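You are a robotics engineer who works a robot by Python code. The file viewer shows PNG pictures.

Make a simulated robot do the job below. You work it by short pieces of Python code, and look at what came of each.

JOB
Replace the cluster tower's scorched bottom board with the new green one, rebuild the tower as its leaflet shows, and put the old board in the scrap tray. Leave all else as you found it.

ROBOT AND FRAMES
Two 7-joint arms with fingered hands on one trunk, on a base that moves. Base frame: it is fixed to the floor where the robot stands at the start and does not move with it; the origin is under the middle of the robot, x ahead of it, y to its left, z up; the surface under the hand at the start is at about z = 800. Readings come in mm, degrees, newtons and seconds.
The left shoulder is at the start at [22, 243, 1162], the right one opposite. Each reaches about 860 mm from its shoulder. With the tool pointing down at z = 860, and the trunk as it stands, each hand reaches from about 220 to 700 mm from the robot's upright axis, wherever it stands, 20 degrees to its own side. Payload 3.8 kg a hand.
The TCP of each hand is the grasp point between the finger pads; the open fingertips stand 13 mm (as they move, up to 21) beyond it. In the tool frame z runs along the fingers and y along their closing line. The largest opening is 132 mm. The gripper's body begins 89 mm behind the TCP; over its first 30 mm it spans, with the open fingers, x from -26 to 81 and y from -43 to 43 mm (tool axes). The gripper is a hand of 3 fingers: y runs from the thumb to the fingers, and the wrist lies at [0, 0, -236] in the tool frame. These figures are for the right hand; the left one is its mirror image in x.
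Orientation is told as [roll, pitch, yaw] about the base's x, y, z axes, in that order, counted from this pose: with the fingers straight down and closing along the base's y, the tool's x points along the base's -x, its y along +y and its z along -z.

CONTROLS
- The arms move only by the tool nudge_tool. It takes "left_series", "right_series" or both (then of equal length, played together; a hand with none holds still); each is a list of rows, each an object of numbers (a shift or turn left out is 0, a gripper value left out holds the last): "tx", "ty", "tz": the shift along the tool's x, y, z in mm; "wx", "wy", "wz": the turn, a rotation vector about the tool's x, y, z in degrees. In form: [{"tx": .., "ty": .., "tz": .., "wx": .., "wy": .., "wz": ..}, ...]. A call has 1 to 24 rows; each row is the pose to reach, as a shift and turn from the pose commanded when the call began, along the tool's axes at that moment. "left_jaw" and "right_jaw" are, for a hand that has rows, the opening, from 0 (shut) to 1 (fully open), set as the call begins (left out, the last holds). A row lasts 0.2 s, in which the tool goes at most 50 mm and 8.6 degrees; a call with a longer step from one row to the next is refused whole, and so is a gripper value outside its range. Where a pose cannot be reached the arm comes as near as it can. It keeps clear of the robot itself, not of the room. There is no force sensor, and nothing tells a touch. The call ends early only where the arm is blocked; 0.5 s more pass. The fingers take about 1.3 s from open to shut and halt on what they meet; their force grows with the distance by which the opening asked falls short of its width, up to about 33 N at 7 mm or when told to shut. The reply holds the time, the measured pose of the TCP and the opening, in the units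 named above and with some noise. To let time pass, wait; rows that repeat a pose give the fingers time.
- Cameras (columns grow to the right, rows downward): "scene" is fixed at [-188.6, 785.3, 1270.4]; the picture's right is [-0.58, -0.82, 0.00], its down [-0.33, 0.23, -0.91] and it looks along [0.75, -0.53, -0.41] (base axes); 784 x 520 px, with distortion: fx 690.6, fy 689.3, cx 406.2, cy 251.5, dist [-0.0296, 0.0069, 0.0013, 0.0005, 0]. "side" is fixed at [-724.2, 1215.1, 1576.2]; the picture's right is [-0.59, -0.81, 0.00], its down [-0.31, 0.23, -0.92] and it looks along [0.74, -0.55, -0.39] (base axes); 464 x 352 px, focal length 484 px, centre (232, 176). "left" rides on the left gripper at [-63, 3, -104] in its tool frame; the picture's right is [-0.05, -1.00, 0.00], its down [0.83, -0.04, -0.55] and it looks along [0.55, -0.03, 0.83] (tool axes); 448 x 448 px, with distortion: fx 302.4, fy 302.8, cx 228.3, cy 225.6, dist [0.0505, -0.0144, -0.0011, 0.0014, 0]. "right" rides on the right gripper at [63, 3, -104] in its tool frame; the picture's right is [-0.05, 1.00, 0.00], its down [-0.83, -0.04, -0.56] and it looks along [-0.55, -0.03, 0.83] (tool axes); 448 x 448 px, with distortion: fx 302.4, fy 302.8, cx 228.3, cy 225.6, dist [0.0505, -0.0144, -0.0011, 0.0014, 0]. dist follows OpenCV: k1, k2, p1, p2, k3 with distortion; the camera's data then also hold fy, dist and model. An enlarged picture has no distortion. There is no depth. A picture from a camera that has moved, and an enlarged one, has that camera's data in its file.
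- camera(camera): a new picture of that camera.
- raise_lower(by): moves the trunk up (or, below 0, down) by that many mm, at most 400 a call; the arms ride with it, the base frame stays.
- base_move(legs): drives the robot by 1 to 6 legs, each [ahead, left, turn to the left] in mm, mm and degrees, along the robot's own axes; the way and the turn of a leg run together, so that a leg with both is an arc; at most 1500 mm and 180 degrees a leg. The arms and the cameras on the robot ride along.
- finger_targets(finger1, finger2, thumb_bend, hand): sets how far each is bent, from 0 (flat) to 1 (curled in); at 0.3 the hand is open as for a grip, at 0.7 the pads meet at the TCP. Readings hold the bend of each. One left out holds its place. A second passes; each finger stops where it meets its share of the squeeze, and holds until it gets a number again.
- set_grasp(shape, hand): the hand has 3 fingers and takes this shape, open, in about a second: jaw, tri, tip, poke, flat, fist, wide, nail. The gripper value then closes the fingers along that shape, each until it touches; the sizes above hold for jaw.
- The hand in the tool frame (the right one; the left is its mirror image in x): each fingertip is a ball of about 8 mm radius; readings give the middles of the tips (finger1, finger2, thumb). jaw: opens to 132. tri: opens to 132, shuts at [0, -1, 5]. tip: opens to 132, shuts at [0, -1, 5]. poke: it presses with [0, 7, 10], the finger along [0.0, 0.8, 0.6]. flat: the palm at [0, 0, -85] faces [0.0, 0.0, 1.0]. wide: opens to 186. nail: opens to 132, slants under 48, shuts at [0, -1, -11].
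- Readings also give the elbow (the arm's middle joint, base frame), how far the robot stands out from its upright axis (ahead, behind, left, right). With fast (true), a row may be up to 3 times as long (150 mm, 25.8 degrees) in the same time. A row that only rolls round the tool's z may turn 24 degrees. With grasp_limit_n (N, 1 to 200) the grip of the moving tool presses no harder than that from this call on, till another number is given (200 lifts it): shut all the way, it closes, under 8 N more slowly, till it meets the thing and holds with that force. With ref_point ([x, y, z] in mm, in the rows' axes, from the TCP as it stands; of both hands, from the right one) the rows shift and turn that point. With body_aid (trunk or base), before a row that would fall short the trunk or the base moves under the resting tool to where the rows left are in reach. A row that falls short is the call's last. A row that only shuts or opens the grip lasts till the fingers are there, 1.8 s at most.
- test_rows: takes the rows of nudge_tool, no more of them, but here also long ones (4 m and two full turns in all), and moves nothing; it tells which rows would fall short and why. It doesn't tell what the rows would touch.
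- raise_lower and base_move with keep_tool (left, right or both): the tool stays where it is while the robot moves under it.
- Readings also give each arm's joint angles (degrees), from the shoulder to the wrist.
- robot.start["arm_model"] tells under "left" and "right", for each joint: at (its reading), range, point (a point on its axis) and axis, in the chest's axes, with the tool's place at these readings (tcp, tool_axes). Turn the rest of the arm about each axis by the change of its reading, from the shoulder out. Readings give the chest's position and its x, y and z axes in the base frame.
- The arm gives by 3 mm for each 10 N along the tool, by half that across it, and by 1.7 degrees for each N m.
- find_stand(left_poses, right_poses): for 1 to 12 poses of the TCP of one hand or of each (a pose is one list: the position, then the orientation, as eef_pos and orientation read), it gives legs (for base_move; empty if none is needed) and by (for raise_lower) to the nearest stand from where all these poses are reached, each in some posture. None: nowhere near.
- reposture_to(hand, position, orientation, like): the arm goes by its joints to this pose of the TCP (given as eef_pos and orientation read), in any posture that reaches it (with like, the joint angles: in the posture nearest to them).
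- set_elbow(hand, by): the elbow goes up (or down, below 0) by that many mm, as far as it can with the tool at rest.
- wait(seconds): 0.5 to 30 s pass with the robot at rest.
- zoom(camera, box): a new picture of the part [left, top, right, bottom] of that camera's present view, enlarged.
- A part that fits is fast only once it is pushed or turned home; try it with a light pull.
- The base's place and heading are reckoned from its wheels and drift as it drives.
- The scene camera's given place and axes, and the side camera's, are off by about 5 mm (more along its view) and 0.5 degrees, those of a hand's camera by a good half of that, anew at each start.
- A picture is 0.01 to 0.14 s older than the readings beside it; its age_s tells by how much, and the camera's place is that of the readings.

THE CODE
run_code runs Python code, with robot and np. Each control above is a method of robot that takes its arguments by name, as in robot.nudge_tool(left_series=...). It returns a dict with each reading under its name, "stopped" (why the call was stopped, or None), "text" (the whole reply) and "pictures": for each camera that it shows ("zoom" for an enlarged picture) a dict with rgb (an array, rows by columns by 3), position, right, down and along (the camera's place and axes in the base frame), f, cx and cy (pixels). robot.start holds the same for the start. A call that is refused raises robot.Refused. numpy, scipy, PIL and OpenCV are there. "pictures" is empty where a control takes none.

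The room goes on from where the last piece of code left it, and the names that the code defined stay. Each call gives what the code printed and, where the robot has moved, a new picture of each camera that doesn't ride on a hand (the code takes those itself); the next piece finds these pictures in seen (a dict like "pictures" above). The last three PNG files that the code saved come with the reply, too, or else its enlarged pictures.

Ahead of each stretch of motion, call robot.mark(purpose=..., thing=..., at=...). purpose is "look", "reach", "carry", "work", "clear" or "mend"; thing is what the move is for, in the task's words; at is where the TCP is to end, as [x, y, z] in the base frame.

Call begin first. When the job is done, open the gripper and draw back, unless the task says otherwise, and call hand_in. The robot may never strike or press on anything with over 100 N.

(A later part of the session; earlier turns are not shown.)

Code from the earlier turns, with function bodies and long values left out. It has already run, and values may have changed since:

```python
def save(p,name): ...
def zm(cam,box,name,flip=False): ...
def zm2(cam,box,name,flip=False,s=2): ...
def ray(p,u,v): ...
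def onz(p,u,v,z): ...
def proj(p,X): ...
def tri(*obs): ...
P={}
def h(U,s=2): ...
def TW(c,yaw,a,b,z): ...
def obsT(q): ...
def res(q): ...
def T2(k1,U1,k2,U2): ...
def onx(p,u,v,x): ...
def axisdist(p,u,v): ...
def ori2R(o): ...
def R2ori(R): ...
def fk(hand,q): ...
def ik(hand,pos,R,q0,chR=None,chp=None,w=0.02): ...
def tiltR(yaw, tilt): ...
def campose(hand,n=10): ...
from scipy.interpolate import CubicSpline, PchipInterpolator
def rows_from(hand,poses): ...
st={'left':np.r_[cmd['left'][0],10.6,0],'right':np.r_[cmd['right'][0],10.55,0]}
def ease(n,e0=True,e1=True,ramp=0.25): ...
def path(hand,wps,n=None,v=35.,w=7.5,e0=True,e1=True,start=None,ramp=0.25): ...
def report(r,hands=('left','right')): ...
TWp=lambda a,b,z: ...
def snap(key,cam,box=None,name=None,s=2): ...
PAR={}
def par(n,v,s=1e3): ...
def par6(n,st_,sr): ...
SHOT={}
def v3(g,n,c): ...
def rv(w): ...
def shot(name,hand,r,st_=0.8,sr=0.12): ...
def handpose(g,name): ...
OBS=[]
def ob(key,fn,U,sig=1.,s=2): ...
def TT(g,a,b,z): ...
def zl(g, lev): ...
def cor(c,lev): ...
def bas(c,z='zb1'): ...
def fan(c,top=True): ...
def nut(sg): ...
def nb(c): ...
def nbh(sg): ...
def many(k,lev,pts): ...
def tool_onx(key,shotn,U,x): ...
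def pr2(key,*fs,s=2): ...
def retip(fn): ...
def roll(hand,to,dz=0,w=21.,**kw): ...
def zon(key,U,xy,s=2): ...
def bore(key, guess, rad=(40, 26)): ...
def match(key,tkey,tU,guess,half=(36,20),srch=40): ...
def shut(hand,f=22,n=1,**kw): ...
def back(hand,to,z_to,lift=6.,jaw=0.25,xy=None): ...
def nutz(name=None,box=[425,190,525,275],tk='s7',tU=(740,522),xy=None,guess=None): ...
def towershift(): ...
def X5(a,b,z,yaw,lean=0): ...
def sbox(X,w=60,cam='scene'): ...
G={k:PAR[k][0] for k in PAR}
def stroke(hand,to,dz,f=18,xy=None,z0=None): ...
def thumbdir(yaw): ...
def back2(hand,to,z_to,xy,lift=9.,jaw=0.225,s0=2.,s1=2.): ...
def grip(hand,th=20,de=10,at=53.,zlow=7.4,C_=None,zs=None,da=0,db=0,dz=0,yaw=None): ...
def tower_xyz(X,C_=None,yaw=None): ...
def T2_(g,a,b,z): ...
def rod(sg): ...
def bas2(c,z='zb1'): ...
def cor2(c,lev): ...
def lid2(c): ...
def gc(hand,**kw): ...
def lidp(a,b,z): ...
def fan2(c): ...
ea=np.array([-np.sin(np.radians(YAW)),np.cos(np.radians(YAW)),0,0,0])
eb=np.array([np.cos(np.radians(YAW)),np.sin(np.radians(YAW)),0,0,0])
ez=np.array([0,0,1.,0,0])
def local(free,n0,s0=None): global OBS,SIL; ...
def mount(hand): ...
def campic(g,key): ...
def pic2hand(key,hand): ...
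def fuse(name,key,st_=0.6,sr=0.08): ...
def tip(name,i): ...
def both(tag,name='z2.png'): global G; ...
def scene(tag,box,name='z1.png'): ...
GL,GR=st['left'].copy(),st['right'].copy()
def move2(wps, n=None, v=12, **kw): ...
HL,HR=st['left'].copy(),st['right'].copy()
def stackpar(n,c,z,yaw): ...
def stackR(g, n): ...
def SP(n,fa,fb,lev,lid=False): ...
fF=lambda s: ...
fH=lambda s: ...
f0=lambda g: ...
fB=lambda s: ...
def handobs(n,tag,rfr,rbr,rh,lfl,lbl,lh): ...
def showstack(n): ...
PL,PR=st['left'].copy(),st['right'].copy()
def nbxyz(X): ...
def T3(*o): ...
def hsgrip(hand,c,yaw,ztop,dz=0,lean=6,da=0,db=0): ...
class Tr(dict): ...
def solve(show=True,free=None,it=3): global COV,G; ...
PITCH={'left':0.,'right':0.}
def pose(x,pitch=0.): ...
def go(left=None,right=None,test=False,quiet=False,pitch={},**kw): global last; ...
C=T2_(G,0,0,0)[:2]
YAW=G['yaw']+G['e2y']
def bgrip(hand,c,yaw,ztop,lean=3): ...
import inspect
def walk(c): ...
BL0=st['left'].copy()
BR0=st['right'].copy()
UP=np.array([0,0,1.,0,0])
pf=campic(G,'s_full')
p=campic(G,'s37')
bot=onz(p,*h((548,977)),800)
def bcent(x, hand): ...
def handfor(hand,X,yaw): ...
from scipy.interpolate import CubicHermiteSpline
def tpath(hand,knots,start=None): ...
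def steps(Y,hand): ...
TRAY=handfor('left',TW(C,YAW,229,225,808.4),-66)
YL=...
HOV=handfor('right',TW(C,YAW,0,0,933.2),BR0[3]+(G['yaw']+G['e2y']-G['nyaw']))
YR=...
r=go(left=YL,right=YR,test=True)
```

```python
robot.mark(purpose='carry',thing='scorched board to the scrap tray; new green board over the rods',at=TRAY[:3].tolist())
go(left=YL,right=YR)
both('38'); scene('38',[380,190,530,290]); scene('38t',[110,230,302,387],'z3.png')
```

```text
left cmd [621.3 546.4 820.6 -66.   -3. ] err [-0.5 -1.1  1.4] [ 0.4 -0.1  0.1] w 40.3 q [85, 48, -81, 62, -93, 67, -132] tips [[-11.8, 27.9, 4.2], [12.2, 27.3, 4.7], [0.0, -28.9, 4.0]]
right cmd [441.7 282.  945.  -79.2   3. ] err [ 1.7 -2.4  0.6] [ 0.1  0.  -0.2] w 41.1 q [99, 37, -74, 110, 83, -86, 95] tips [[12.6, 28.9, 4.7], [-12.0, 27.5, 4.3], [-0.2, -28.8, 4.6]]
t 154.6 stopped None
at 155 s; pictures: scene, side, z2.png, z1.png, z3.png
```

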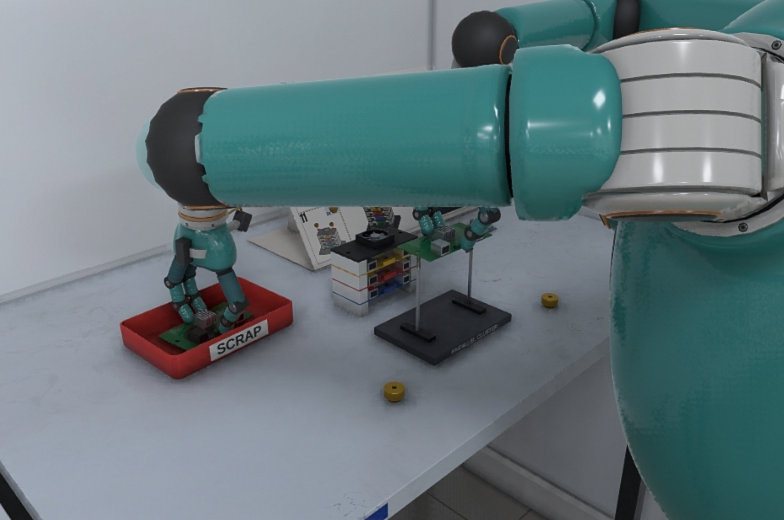

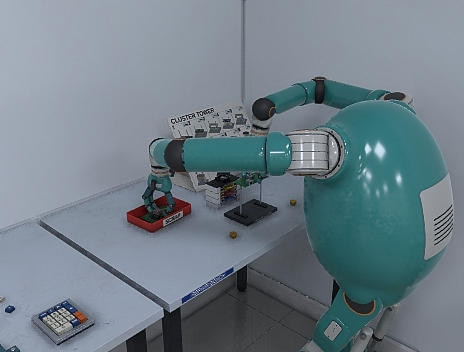

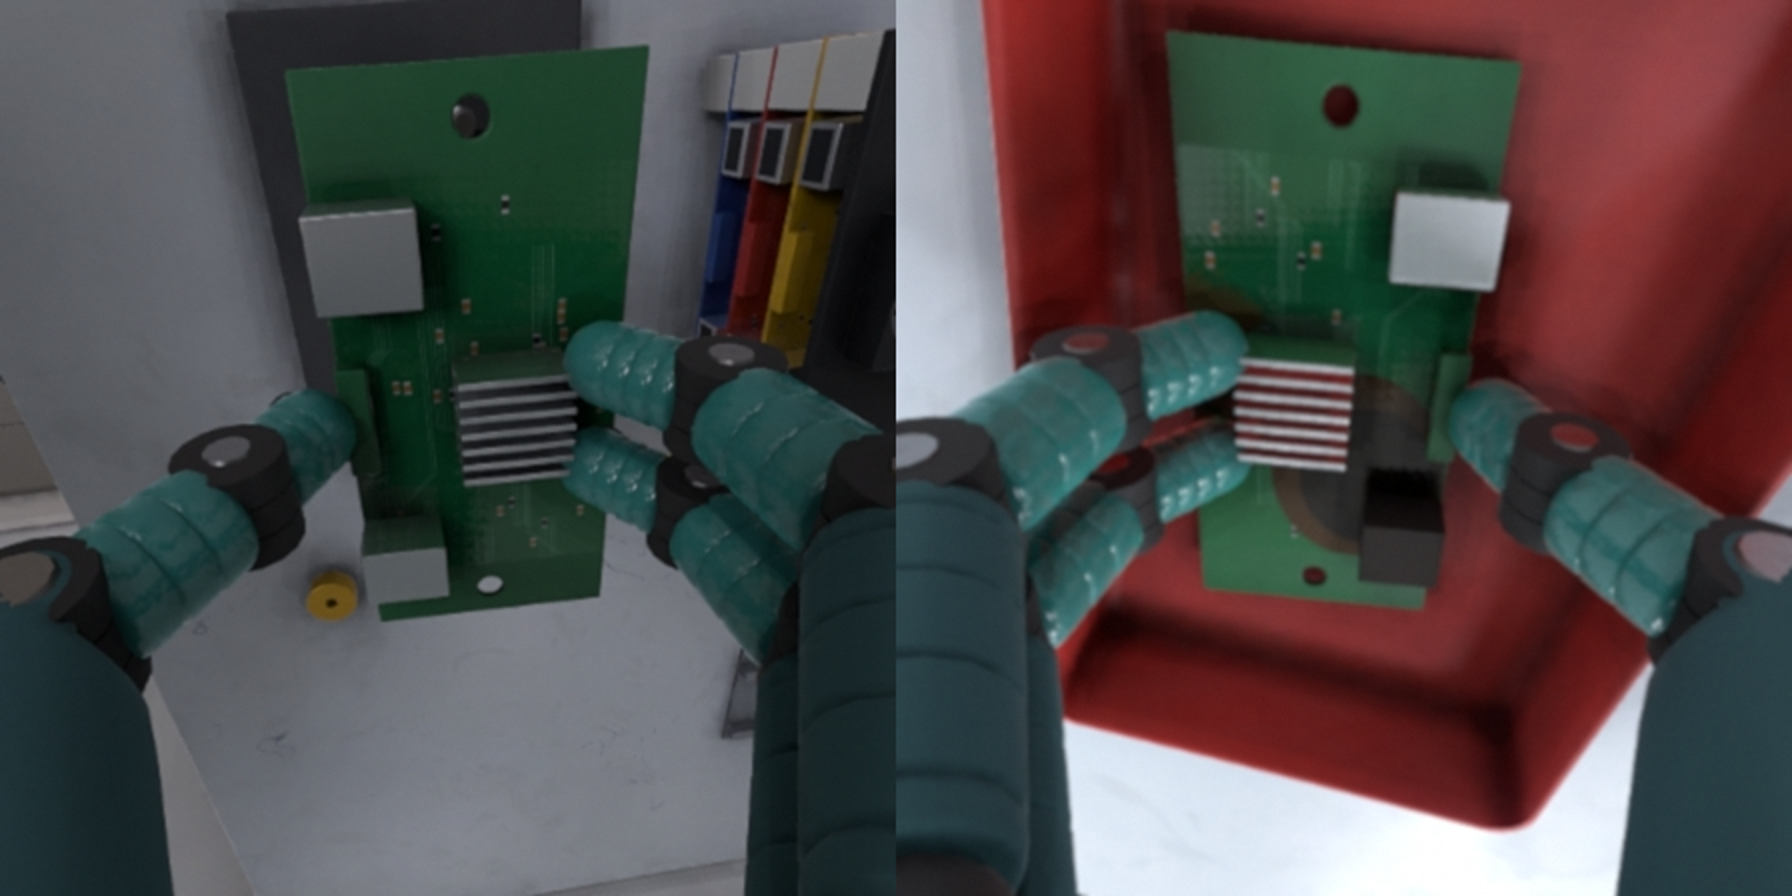

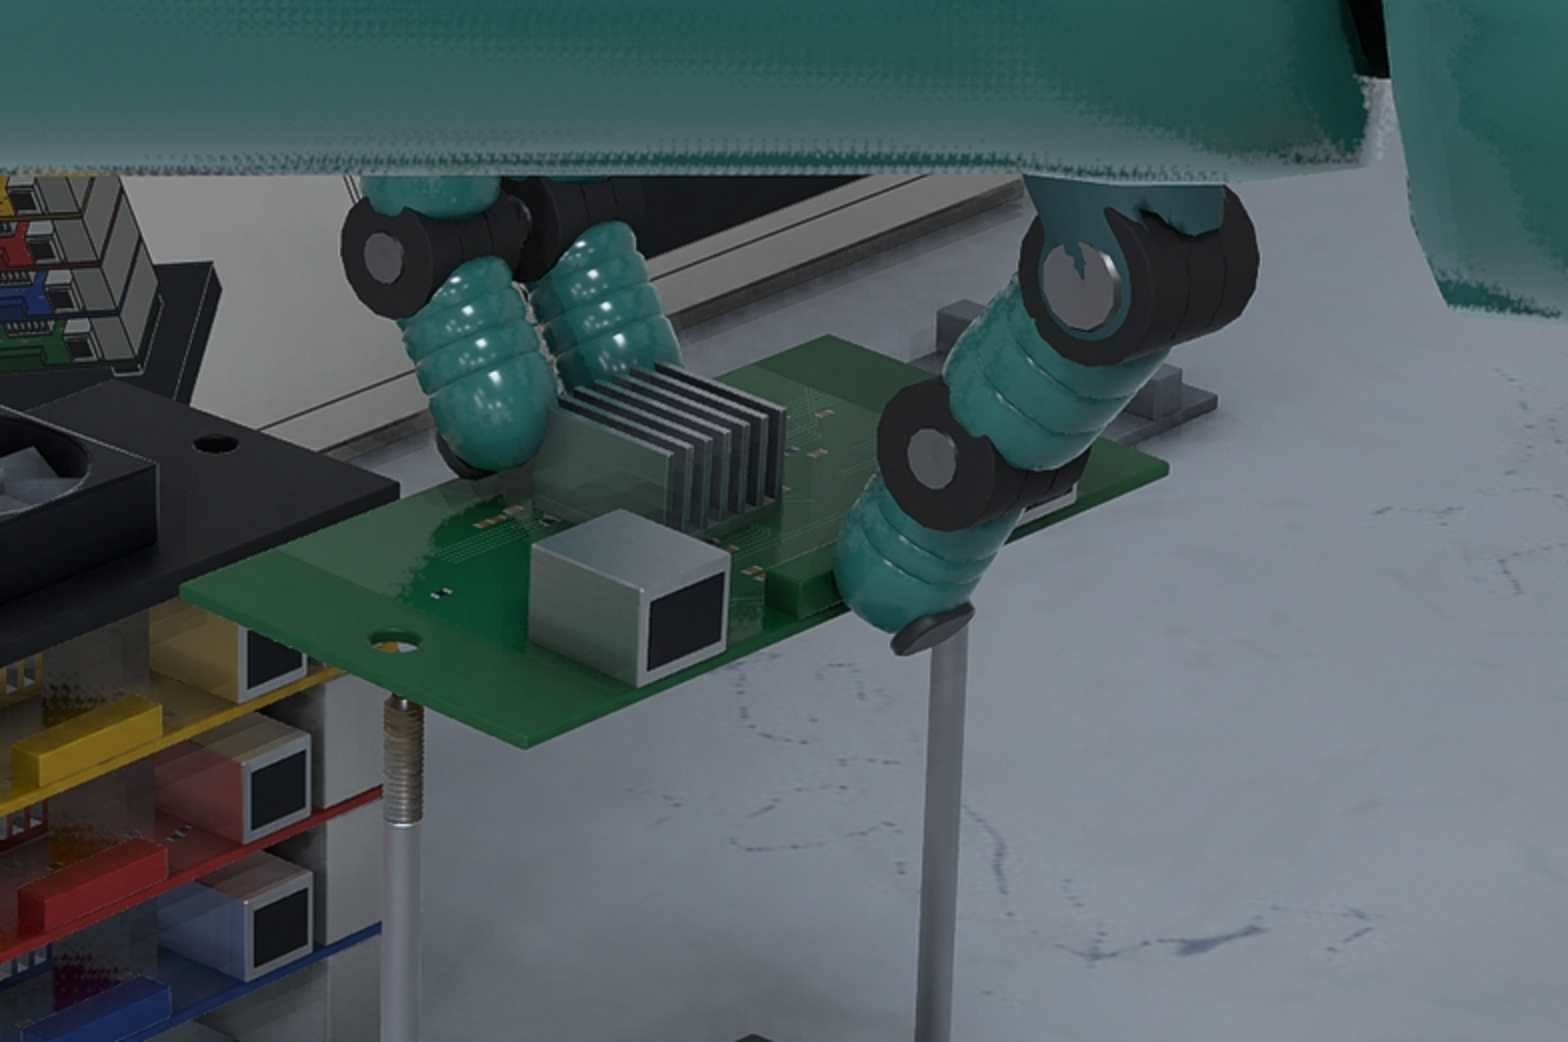

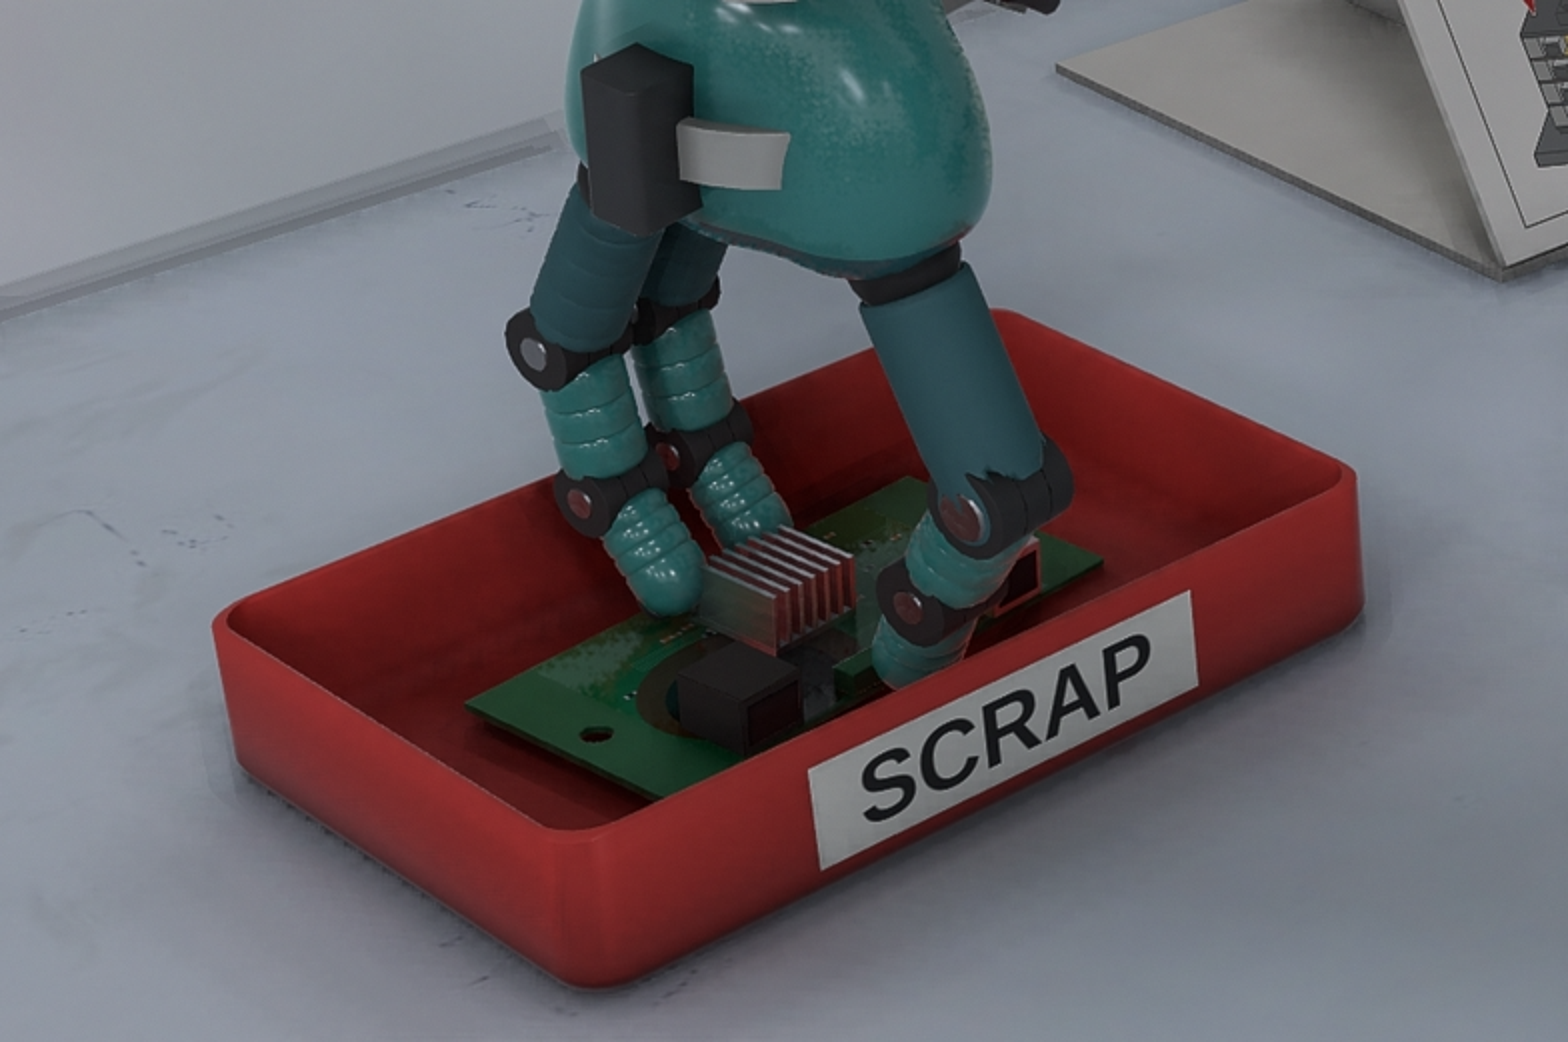

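```python
snap('r38z','right',[205,28,265,88],'z2.png'); SHOT['r38z']=('right','R38')
print({k:v for k,v in P['r38z'].items() if k!='rgb'},P['r38z']['rgb'].shape)
scene('38b',[385,225,505,305],'z1.png')
print(pr2('s38',rod(1),rod(-1)), pr2('r38',rod(1),rod(-1),bas2('fl'),bas2('bl')))
```

```text
{'position': array([ 421.1,  334.8, 1052.5]), 'right': array([0.98, 0.12, 0.13]), 'down': array([ 0.04, -0.86,  0.5 ]), 'along': array([ 0.17, -0.49, -0.86]), 'f': 2281.6, 'cx': 174.6, 'cy': 1466.1, 'age_s': 0.044} (448, 448, 3)
[[404.0, 694.0], [957.0, 462.0]] [[463.0, 119.0], [487.0, 567.0], [226.0, 12.0], [581.0, -12.0]]
at 155 s; pictures: z2.png, z1.png
```

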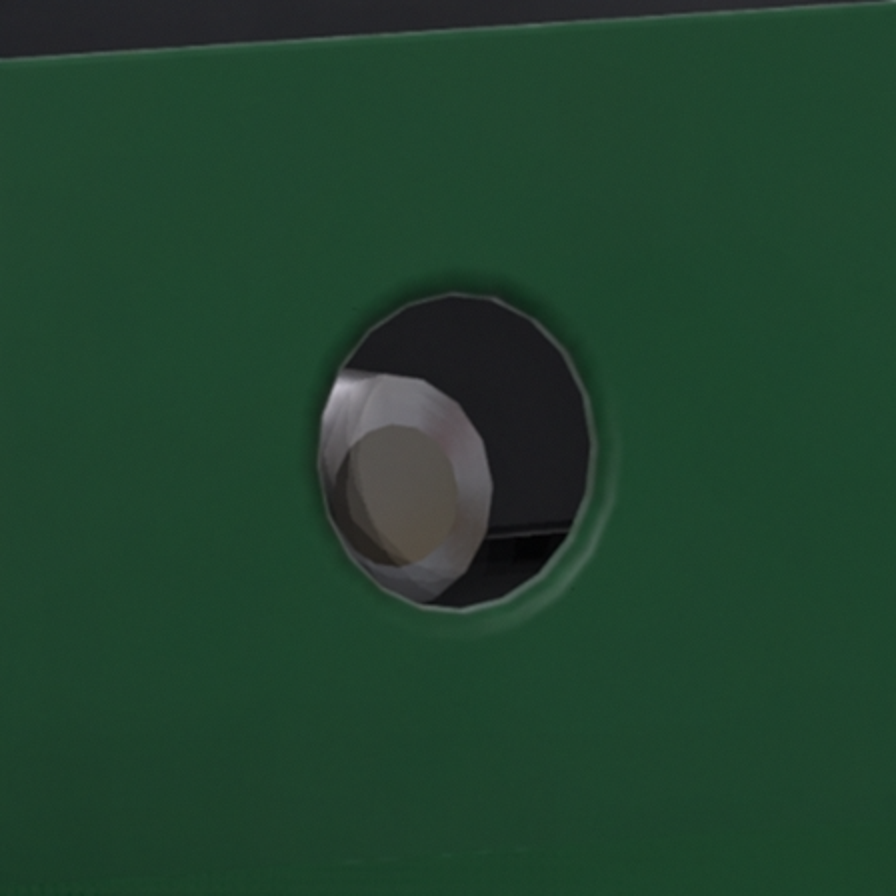

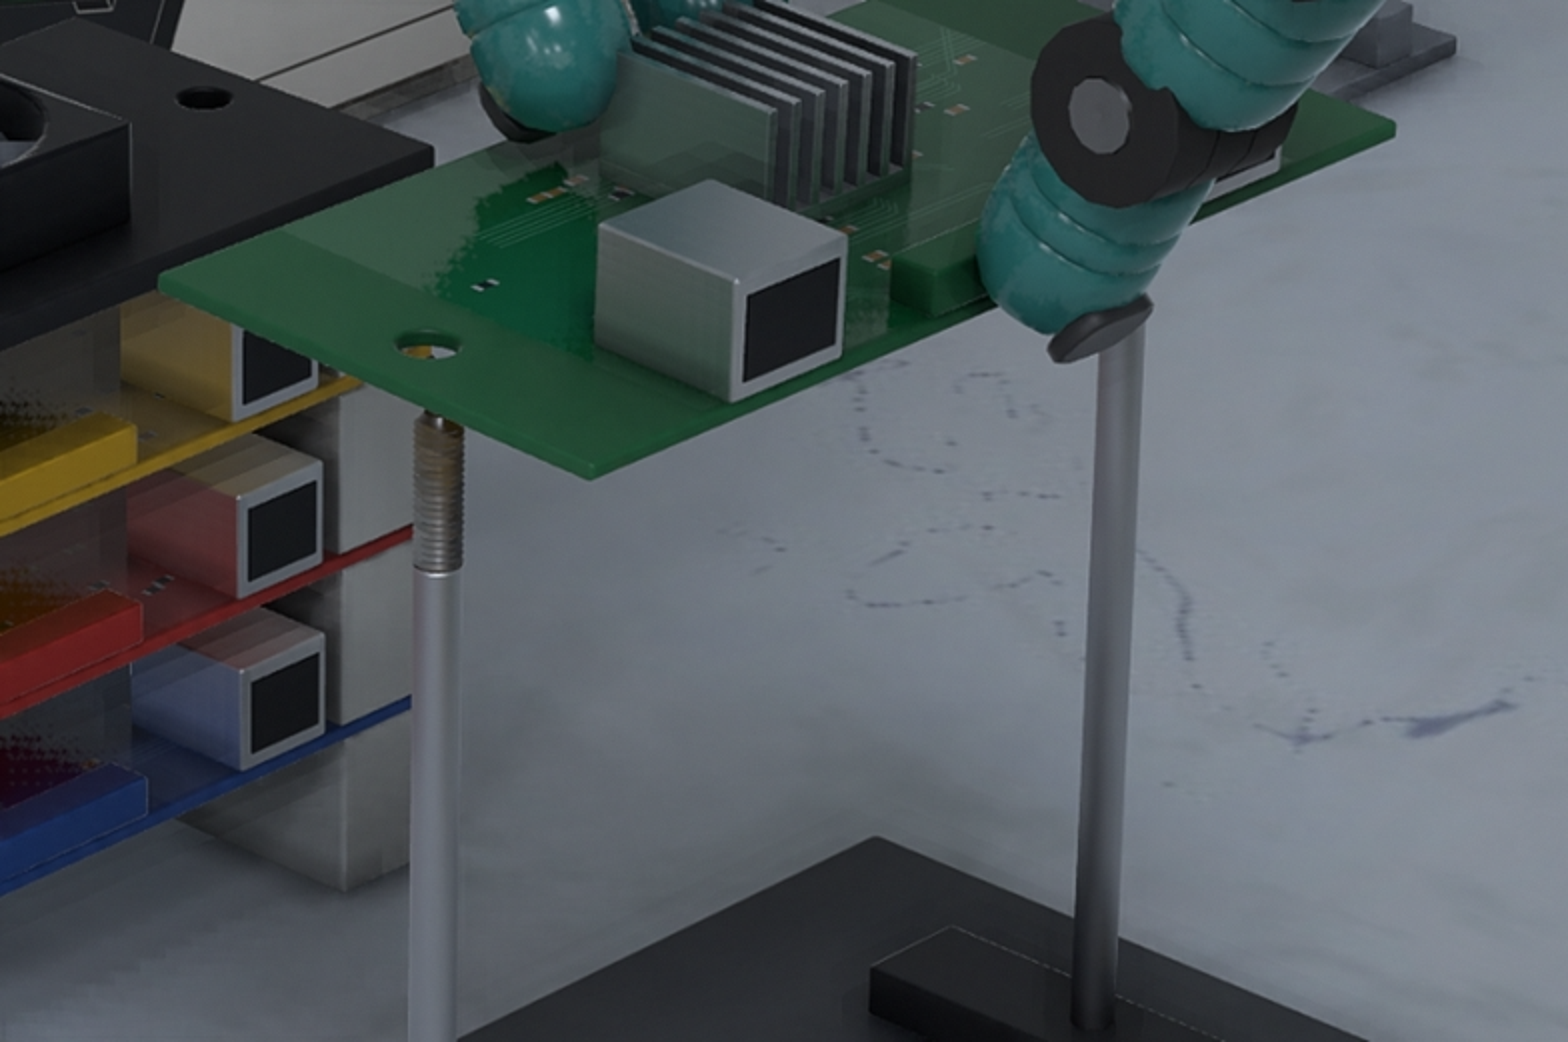

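```python
def boardpar(n,c,z,yaw):
    par(n+'x',c[0]);par(n+'y',c[1]);par(n+'z',z);par(n+'yaw',yaw);par(n+'ra',0.,2);par(n+'rb',0.,2)
def BP(n,fa,fb,dz=0):
    def f(g):
        a=fa(g) if callable(fa) else fa*g['L']/2; b=fb*g['W']/2
        return np.array([g[n+'x'],g[n+'y'],g[n+'z']])+stackR(g,n)@[a,b,dz]
    return f
n='KB38'; boardpar(n,C,933.,YAW); n0=len(OBS)
for k,fn,U,s in [('s38',BP(n,1,1),(181,584),1),('s38',BP(n,1,-1),(527,736),1),('s38',BP(n,-1,-1),(1168,463),1),('s38',BP(n,-1,1),(828,336),1),('s38',BP(n,fH(1),0),(396,639),.7),
  ('s38b',BP(n,1,1),(160,274),1.2),('s38b',BP(n,1,-1),(591,465),1.2),('s38b',BP(n,-1,-1),(1394,124),1.2),('s38b',BP(n,fH(1),0),(429,343),.8),
  ('r38',BP(n,1,-1),(287,71),.7),('r38',BP(n,1,1),(649,45),.7),('r38',BP(n,-1,-1),(381,621),.7),('r38',BP(n,-1,1),(600,595),.7),('r38',BP(n,fH(-1),0),(489.5,585),.7),
  ('r38z',BP(n,fH(1),0),(470,462),2),('r38z',BP(n,fH(1),0,-1.68),(456,451),2),('r38z',rod(1),(396,495),2),('r38',bas2('fl'),(228,13),1)]: ob(k,fn,U,s)
G={k:PAR[k][0] for k in PAR}
local(lambda k:k.startswith(n) or k.startswith('R38_'),n0)
print({k:(round(G[n+k],2),round(COV[n+k],2)) for k in('x','y','z','yaw','ra','rb')},v3(G,'R38','t'),v3(G,'R38','r'))
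for s in(1,-1): print(tower_xyz(BP(n,fH(s),0,-1.68)(G)).round(2),tower_xyz(rod(s)(G)).round(2))
solve(show=False)
for s in(1,-1): print(tower_xyz(BP(n,fH(s),0,-1.68)(G)).round(2),tower_xyz(rod(s)(G)).round(2))
print({k:(round(G[n+k],2),round(COV[n+k],2)) for k in('x','y','z','yaw','ra','rb')})
# rod shafts in the scene zoom against the model
print(pr2('s38b',rod(1),lambda g:T2_(g,g['hs']/2,0,860),lambda g:T2_(g,-g['hs']/2,0,895),lambda g:T2_(g,-g['hs']/2,0,820.25)))
```

```text
res [('s38', [-0.9, 0.0]), ('s38', [-0.7, -0.7]), ('s38', [1.2, 1.1]), ('s38', [-1.2, -0.3]), ('s38', [-0.7, 0.7]), ('s38b', [-0.8, -0.3]), ('s38b', [1.3, -2.0]), ('s38b', [2.6, -0.4]), ('s38b', [-0.6, 0.3]), ('r38', [0.6, 0.7]), ('r38', [0.4, 1.4]), ('r38', [0.9, -0.5]), ('r38', [-0.5, 0.7]), ('r38', [1.2, 0.4]), ('r38z', [-4.0, -5.0]), ('r38z', [1.0, 2.9]), ('r38z', [1.1, -1.8]), ('r38', [-1.0, 1.1])]
{'x': (np.float64(449.64), np.float64(0.11)), 'y': (np.float64(281.79), np.float64(0.08)), 'z': (np.float64(932.4), np.float64(0.1)), 'yaw': (np.float64(10.32), np.float64(0.08)), 'ra': (np.float64(-1.79), np.float64(0.19)), 'rb': (np.float64(0.13), np.float64(0.09))} [-0.11  0.57 -0.23] [-0.02  0.    0.03]
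[ 52.94   0.63 930.84] [ 51.99  -0.01 925.25]
[-51.15  -0.17 930.61] [-52.1   -0.02 925.25]
[ 52.85   0.64 930.86] [ 51.9   -0.01 925.27]
[-51.15  -0.16 930.63] [-52.11  -0.04 925.27]
{'x': (np.float64(449.66), np.float64(0.24)), 'y': (np.float64(281.74), np.float64(0.19)), 'z': (np.float64(932.42), np.float64(0.23)), 'yaw': (np.float64(10.32), np.float64(0.1)), 'ra': (np.float64(-1.79), np.float64(0.2)), 'rb': (np.float64(0.12), np.float64(0.1))}
[[439.0, 412.0], [433.0, 1016.0], [1120.0, 389.0], [1092.0, 1022.0]]
at 155 s; pictures: none, as the robot has not moved
```

```python
BREF=(st['right'].copy(),PITCH['right'],np.array([G[n+'x'],G[n+'y'],G[n+'z']]))
def newb(ztop,pitch=5.8,da=0,db=0):
    x=BREF[0].copy(); x[3]+=G['yaw']+G['e2y']-G['KB38yaw']
    p0,Ra=pose(BREF[0],BREF[1]); _,Rb=pose(x,pitch)
    x[:3]=T2_(G,da,db,ztop)-Rb@Ra.T@(BREF[2]-p0); return x,Rb@Ra.T@stackR(G,'KB38')[:,2]
x1,nrm=newb(930.6); x2,_=newb(916.); print(x1-st['right'],nrm)
YR=tpath('right',[(3,x1),(9,x2)])
TL=st['left'].copy()
YL=tpath('left',[(2,TL+0.3*UP),(6,TL+42*UP),(9,TL+72*UP-16*ea-10*eb+np.array([0,0,0,-3,-1]))])
robot.mark(purpose='carry',thing='new green board onto the rods (left hand lets go of the scorched board in the tray)',at=x2[:3].tolist())
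go(left=YL,right=YR,left_jaw=0.43,pitch={'right':(5.8,0,0.33)})
both('39'); scene('39',[380,205,530,305]); scene('39t',[110,260,302,387],'z3.png')
```

```text
[ 0.33 -0.98 -1.6   0.43  0.  ] [-0. -0.  1.]
left cmd [614.4 528.8 892.6 -69.   -4. ] err [1.7 1.9 1.5] [ 0.   0.2 -0.1] w 56.4 q [91, 53, -80, 70, -88, 72, -132] tips [[-11.6, 35.9, 5.9], [11.8, 36.1, 4.9], [-0.4, -38.2, 4.7]]
right cmd [442.  281.  928.8 -78.8   3. ] err [ 0.5 -1.1  0.7] [-0.   0.  -0.2] w 40.1 q [97, 36, -75, 109, 83, -85, 93] tips [[12.6, 28.9, 4.7], [-12.0, 27.5, 4.3], [0.3, -30.7, 4.5]]
t 156.8 stopped None
at 157 s; pictures: scene, side, z2.png, z1.png, z3.png
```

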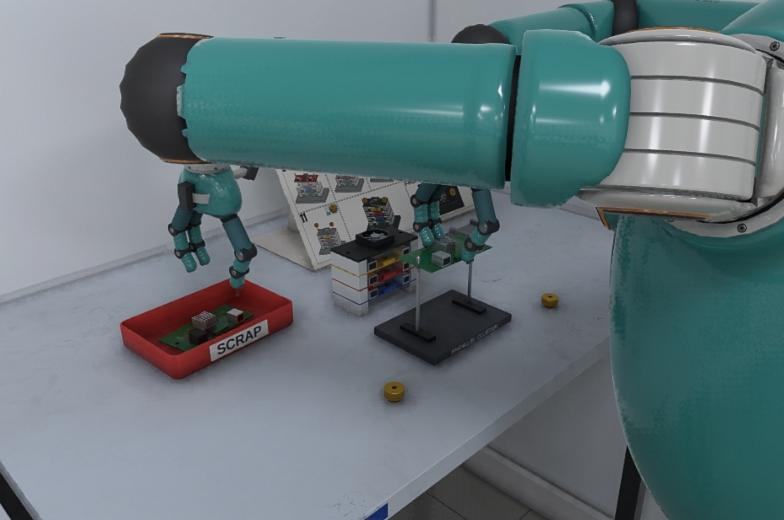

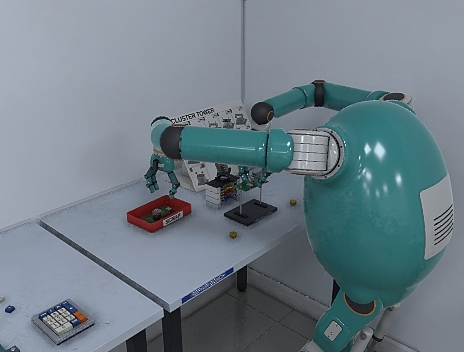

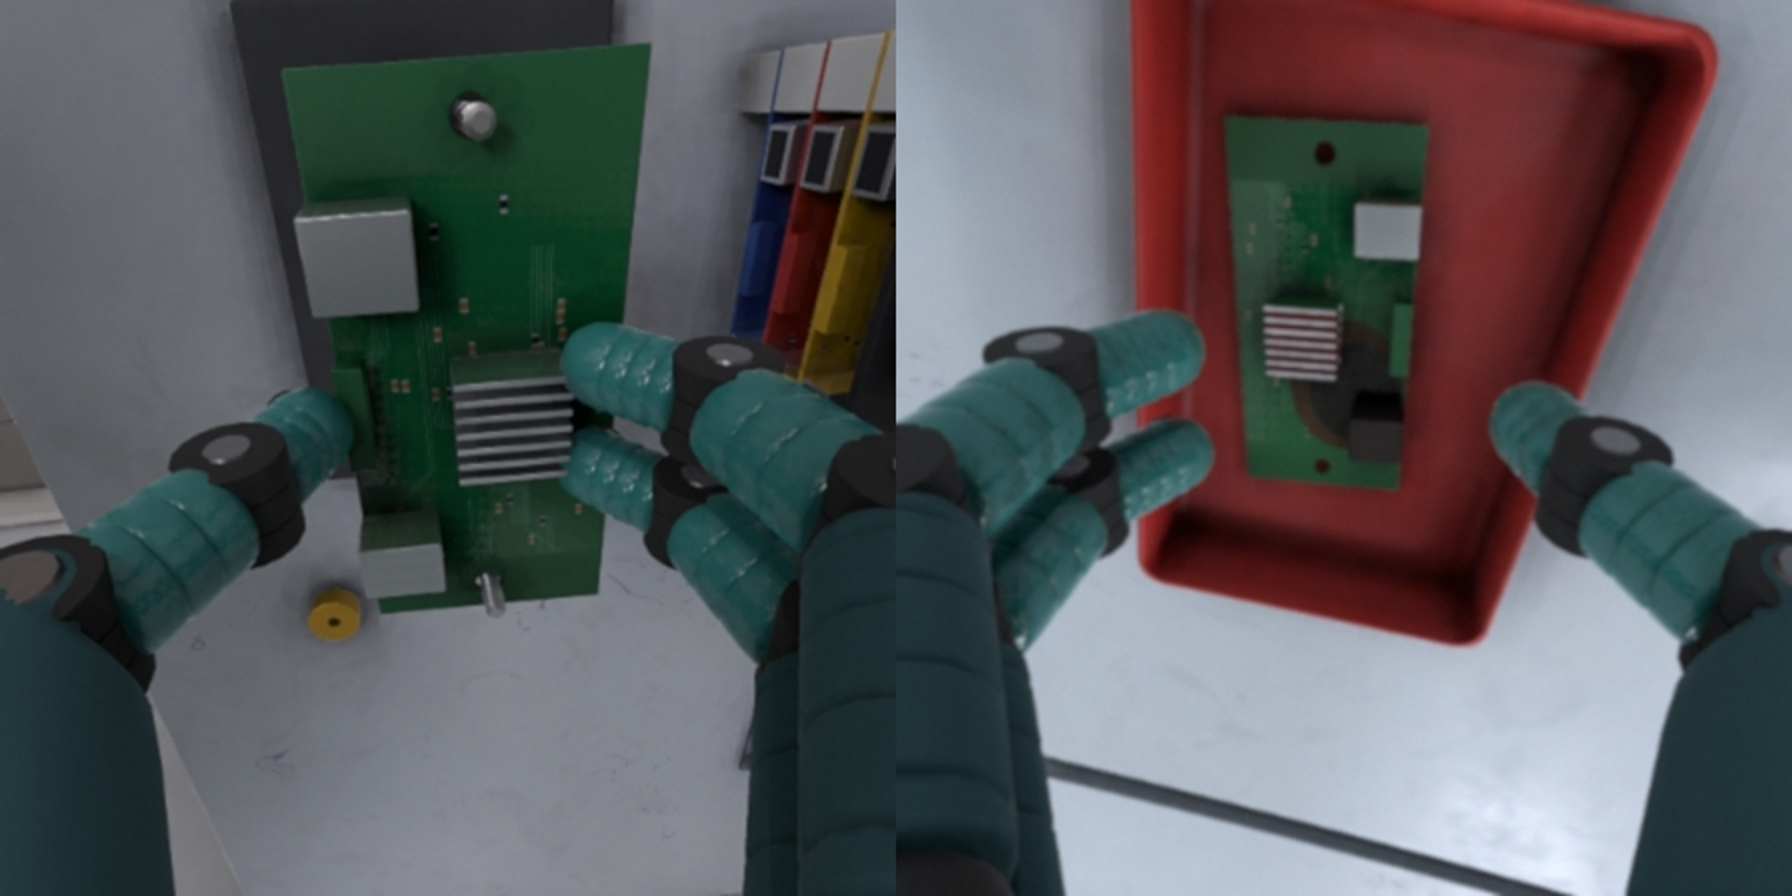

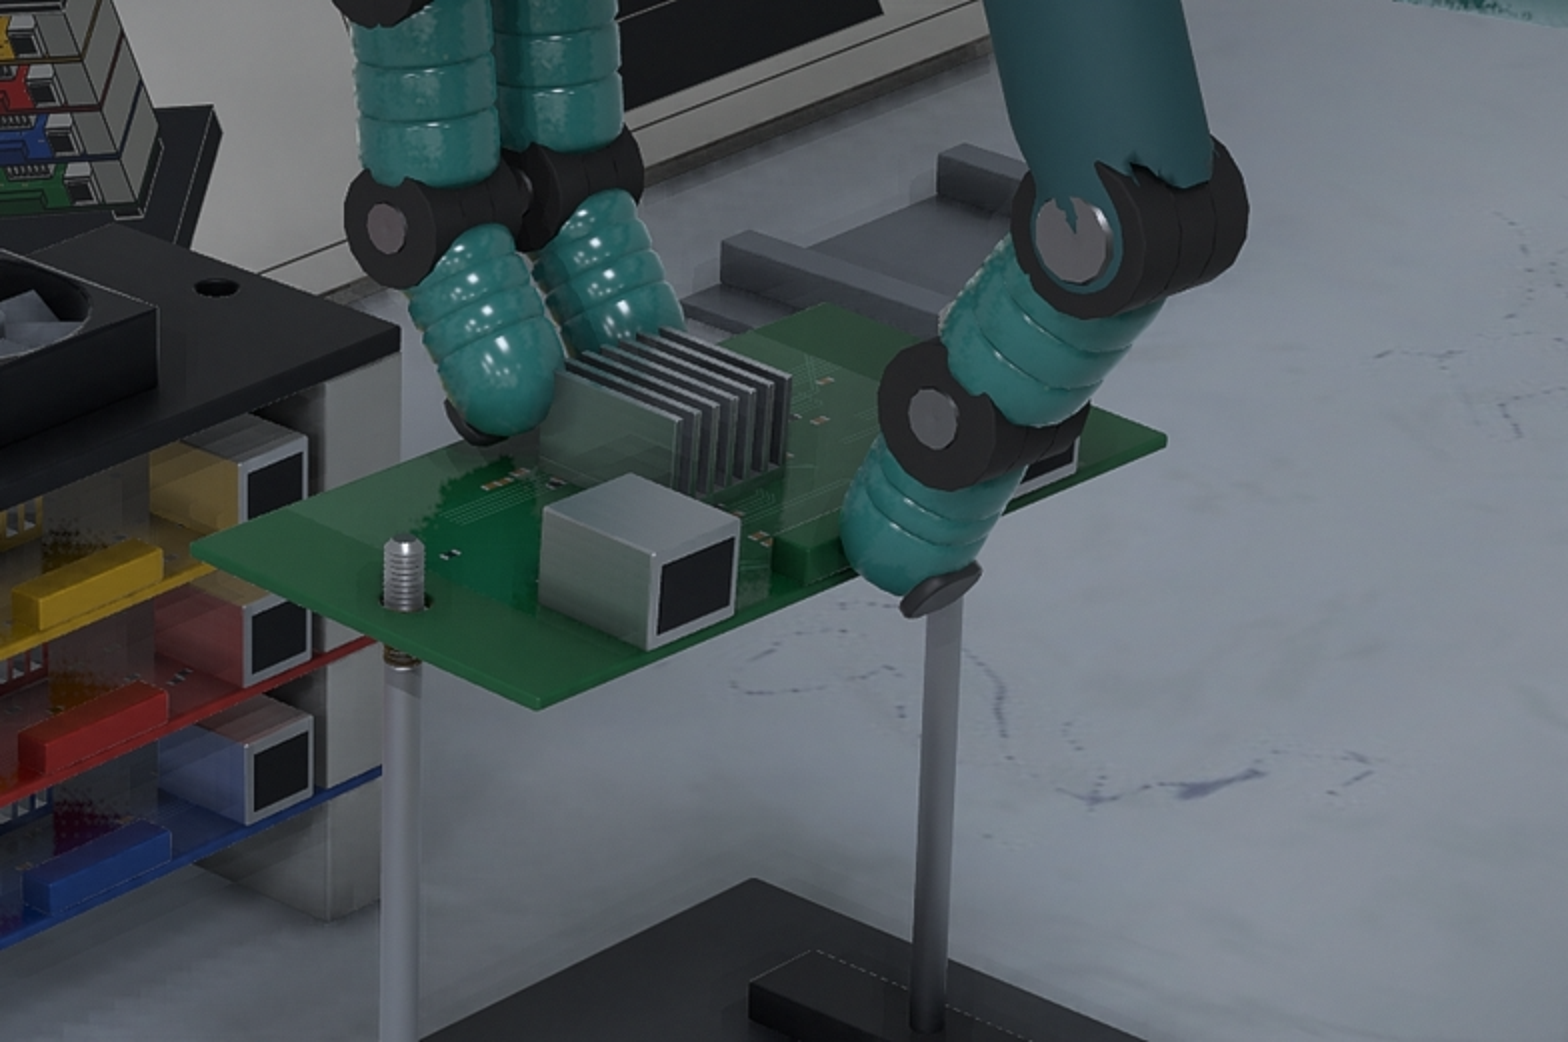

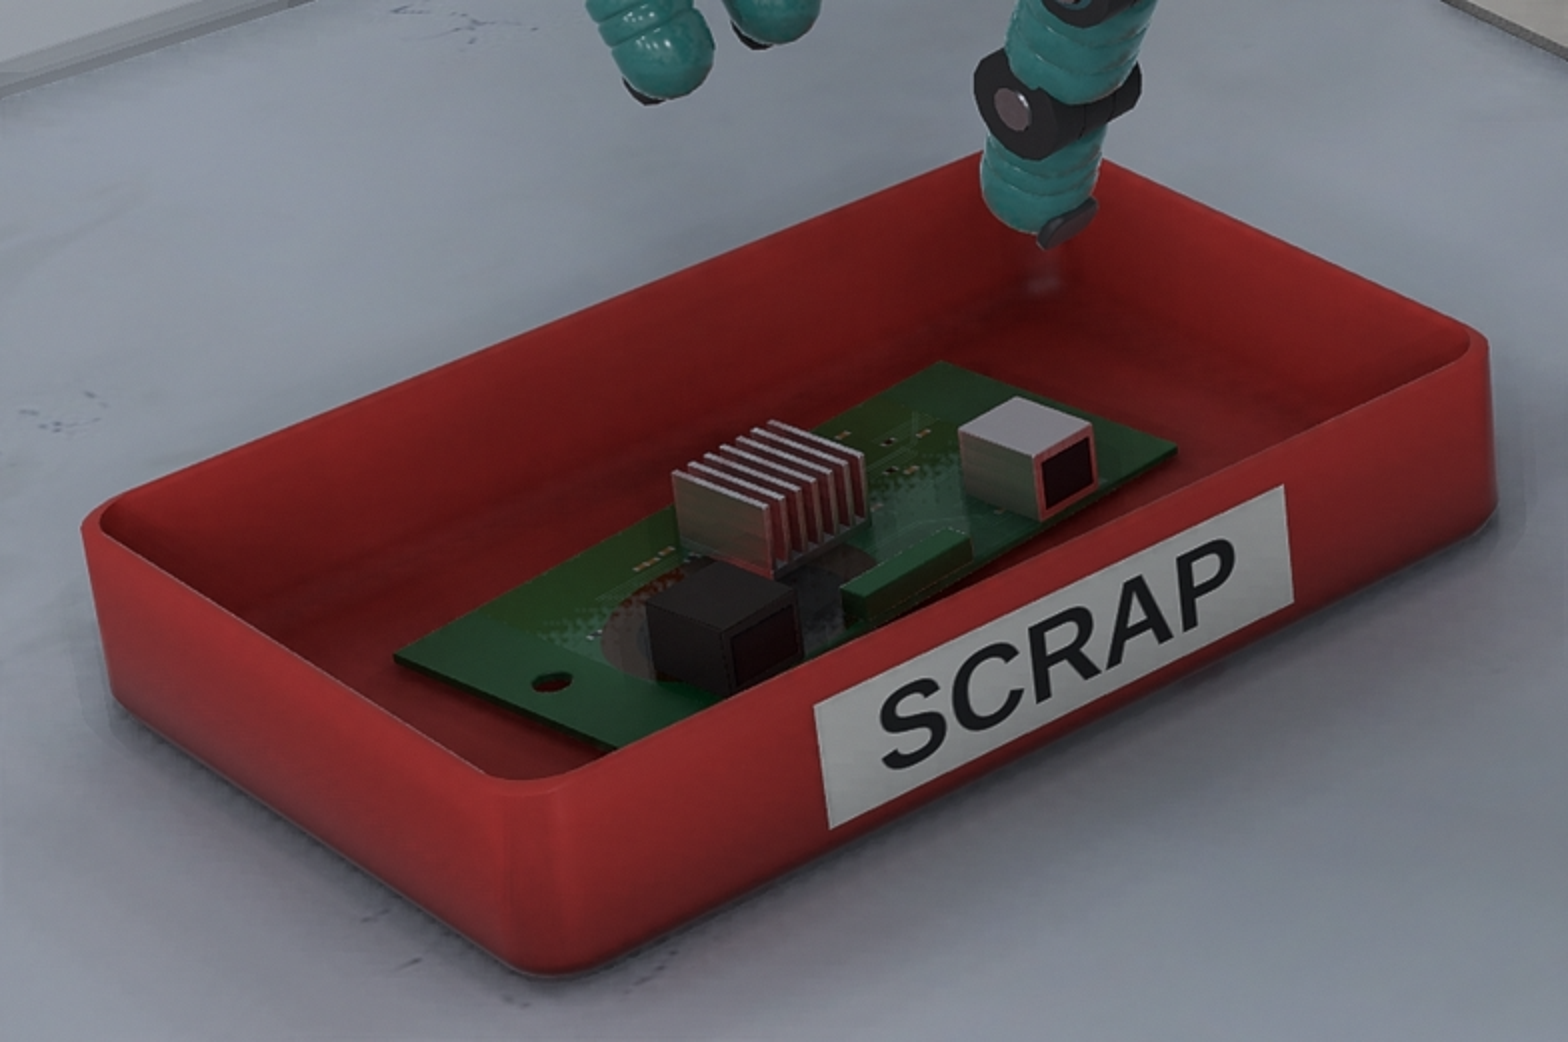

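```python
n='KB39'; boardpar(n,C,916.,YAW); n0=len(OBS)
for k,fn,U,s in [('s39',BP(n,1,1),(191,545),1),('s39',BP(n,1,-1),(539,701),1),('s39',BP(n,-1,-1),(1166,436),1),('s39',BP(n,-1,1),(823,303),1),
  ('r39',BP(n,1,-1),(284,70),.7),('r39',BP(n,1,1),(651,43),.7),('r39',BP(n,-1,-1),(380,613),.7),('r39',BP(n,-1,1),(598,593),.7),('r39',rod(1),(480,121),1)]: ob(k,fn,U,s)
G={k:PAR[k][0] for k in PAR}
local(lambda k:k.startswith(n) or k.startswith('R39_'),n0)
print({k:(round(G[n+k],2),round(COV[n+k],2)) for k in('x','y','z','yaw','ra','rb')})
for s in(1,-1): print(tower_xyz(BP(n,fH(s),0,0)(G)).round(2))
scene('39k',[322,222,432,320],'z1.png')
print([k for k in PAR if k.startswith('K') and k.endswith('yaw')], 's33k' in SHOT)
print(GL,GR,HL,HR,PL,PR,sep='\n'); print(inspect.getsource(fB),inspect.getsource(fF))
```

```text
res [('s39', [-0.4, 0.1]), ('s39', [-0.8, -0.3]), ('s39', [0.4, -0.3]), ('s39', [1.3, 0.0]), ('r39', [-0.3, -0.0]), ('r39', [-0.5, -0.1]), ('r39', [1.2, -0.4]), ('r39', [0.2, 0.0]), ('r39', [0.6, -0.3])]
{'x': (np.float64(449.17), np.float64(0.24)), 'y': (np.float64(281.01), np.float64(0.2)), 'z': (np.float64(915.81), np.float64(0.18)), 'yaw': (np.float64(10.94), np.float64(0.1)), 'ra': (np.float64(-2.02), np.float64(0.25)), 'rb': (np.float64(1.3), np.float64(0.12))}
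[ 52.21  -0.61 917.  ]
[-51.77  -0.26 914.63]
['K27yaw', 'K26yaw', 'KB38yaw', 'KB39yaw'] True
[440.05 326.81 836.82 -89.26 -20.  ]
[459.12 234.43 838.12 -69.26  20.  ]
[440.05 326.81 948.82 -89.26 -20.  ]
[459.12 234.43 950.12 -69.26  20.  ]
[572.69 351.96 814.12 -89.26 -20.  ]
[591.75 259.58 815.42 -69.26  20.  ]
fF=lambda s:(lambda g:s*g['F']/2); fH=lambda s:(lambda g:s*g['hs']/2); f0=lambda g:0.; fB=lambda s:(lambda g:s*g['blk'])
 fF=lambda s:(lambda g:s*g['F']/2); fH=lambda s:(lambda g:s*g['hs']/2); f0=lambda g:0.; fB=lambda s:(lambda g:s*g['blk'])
at 157 s; pictures: z1.png
```

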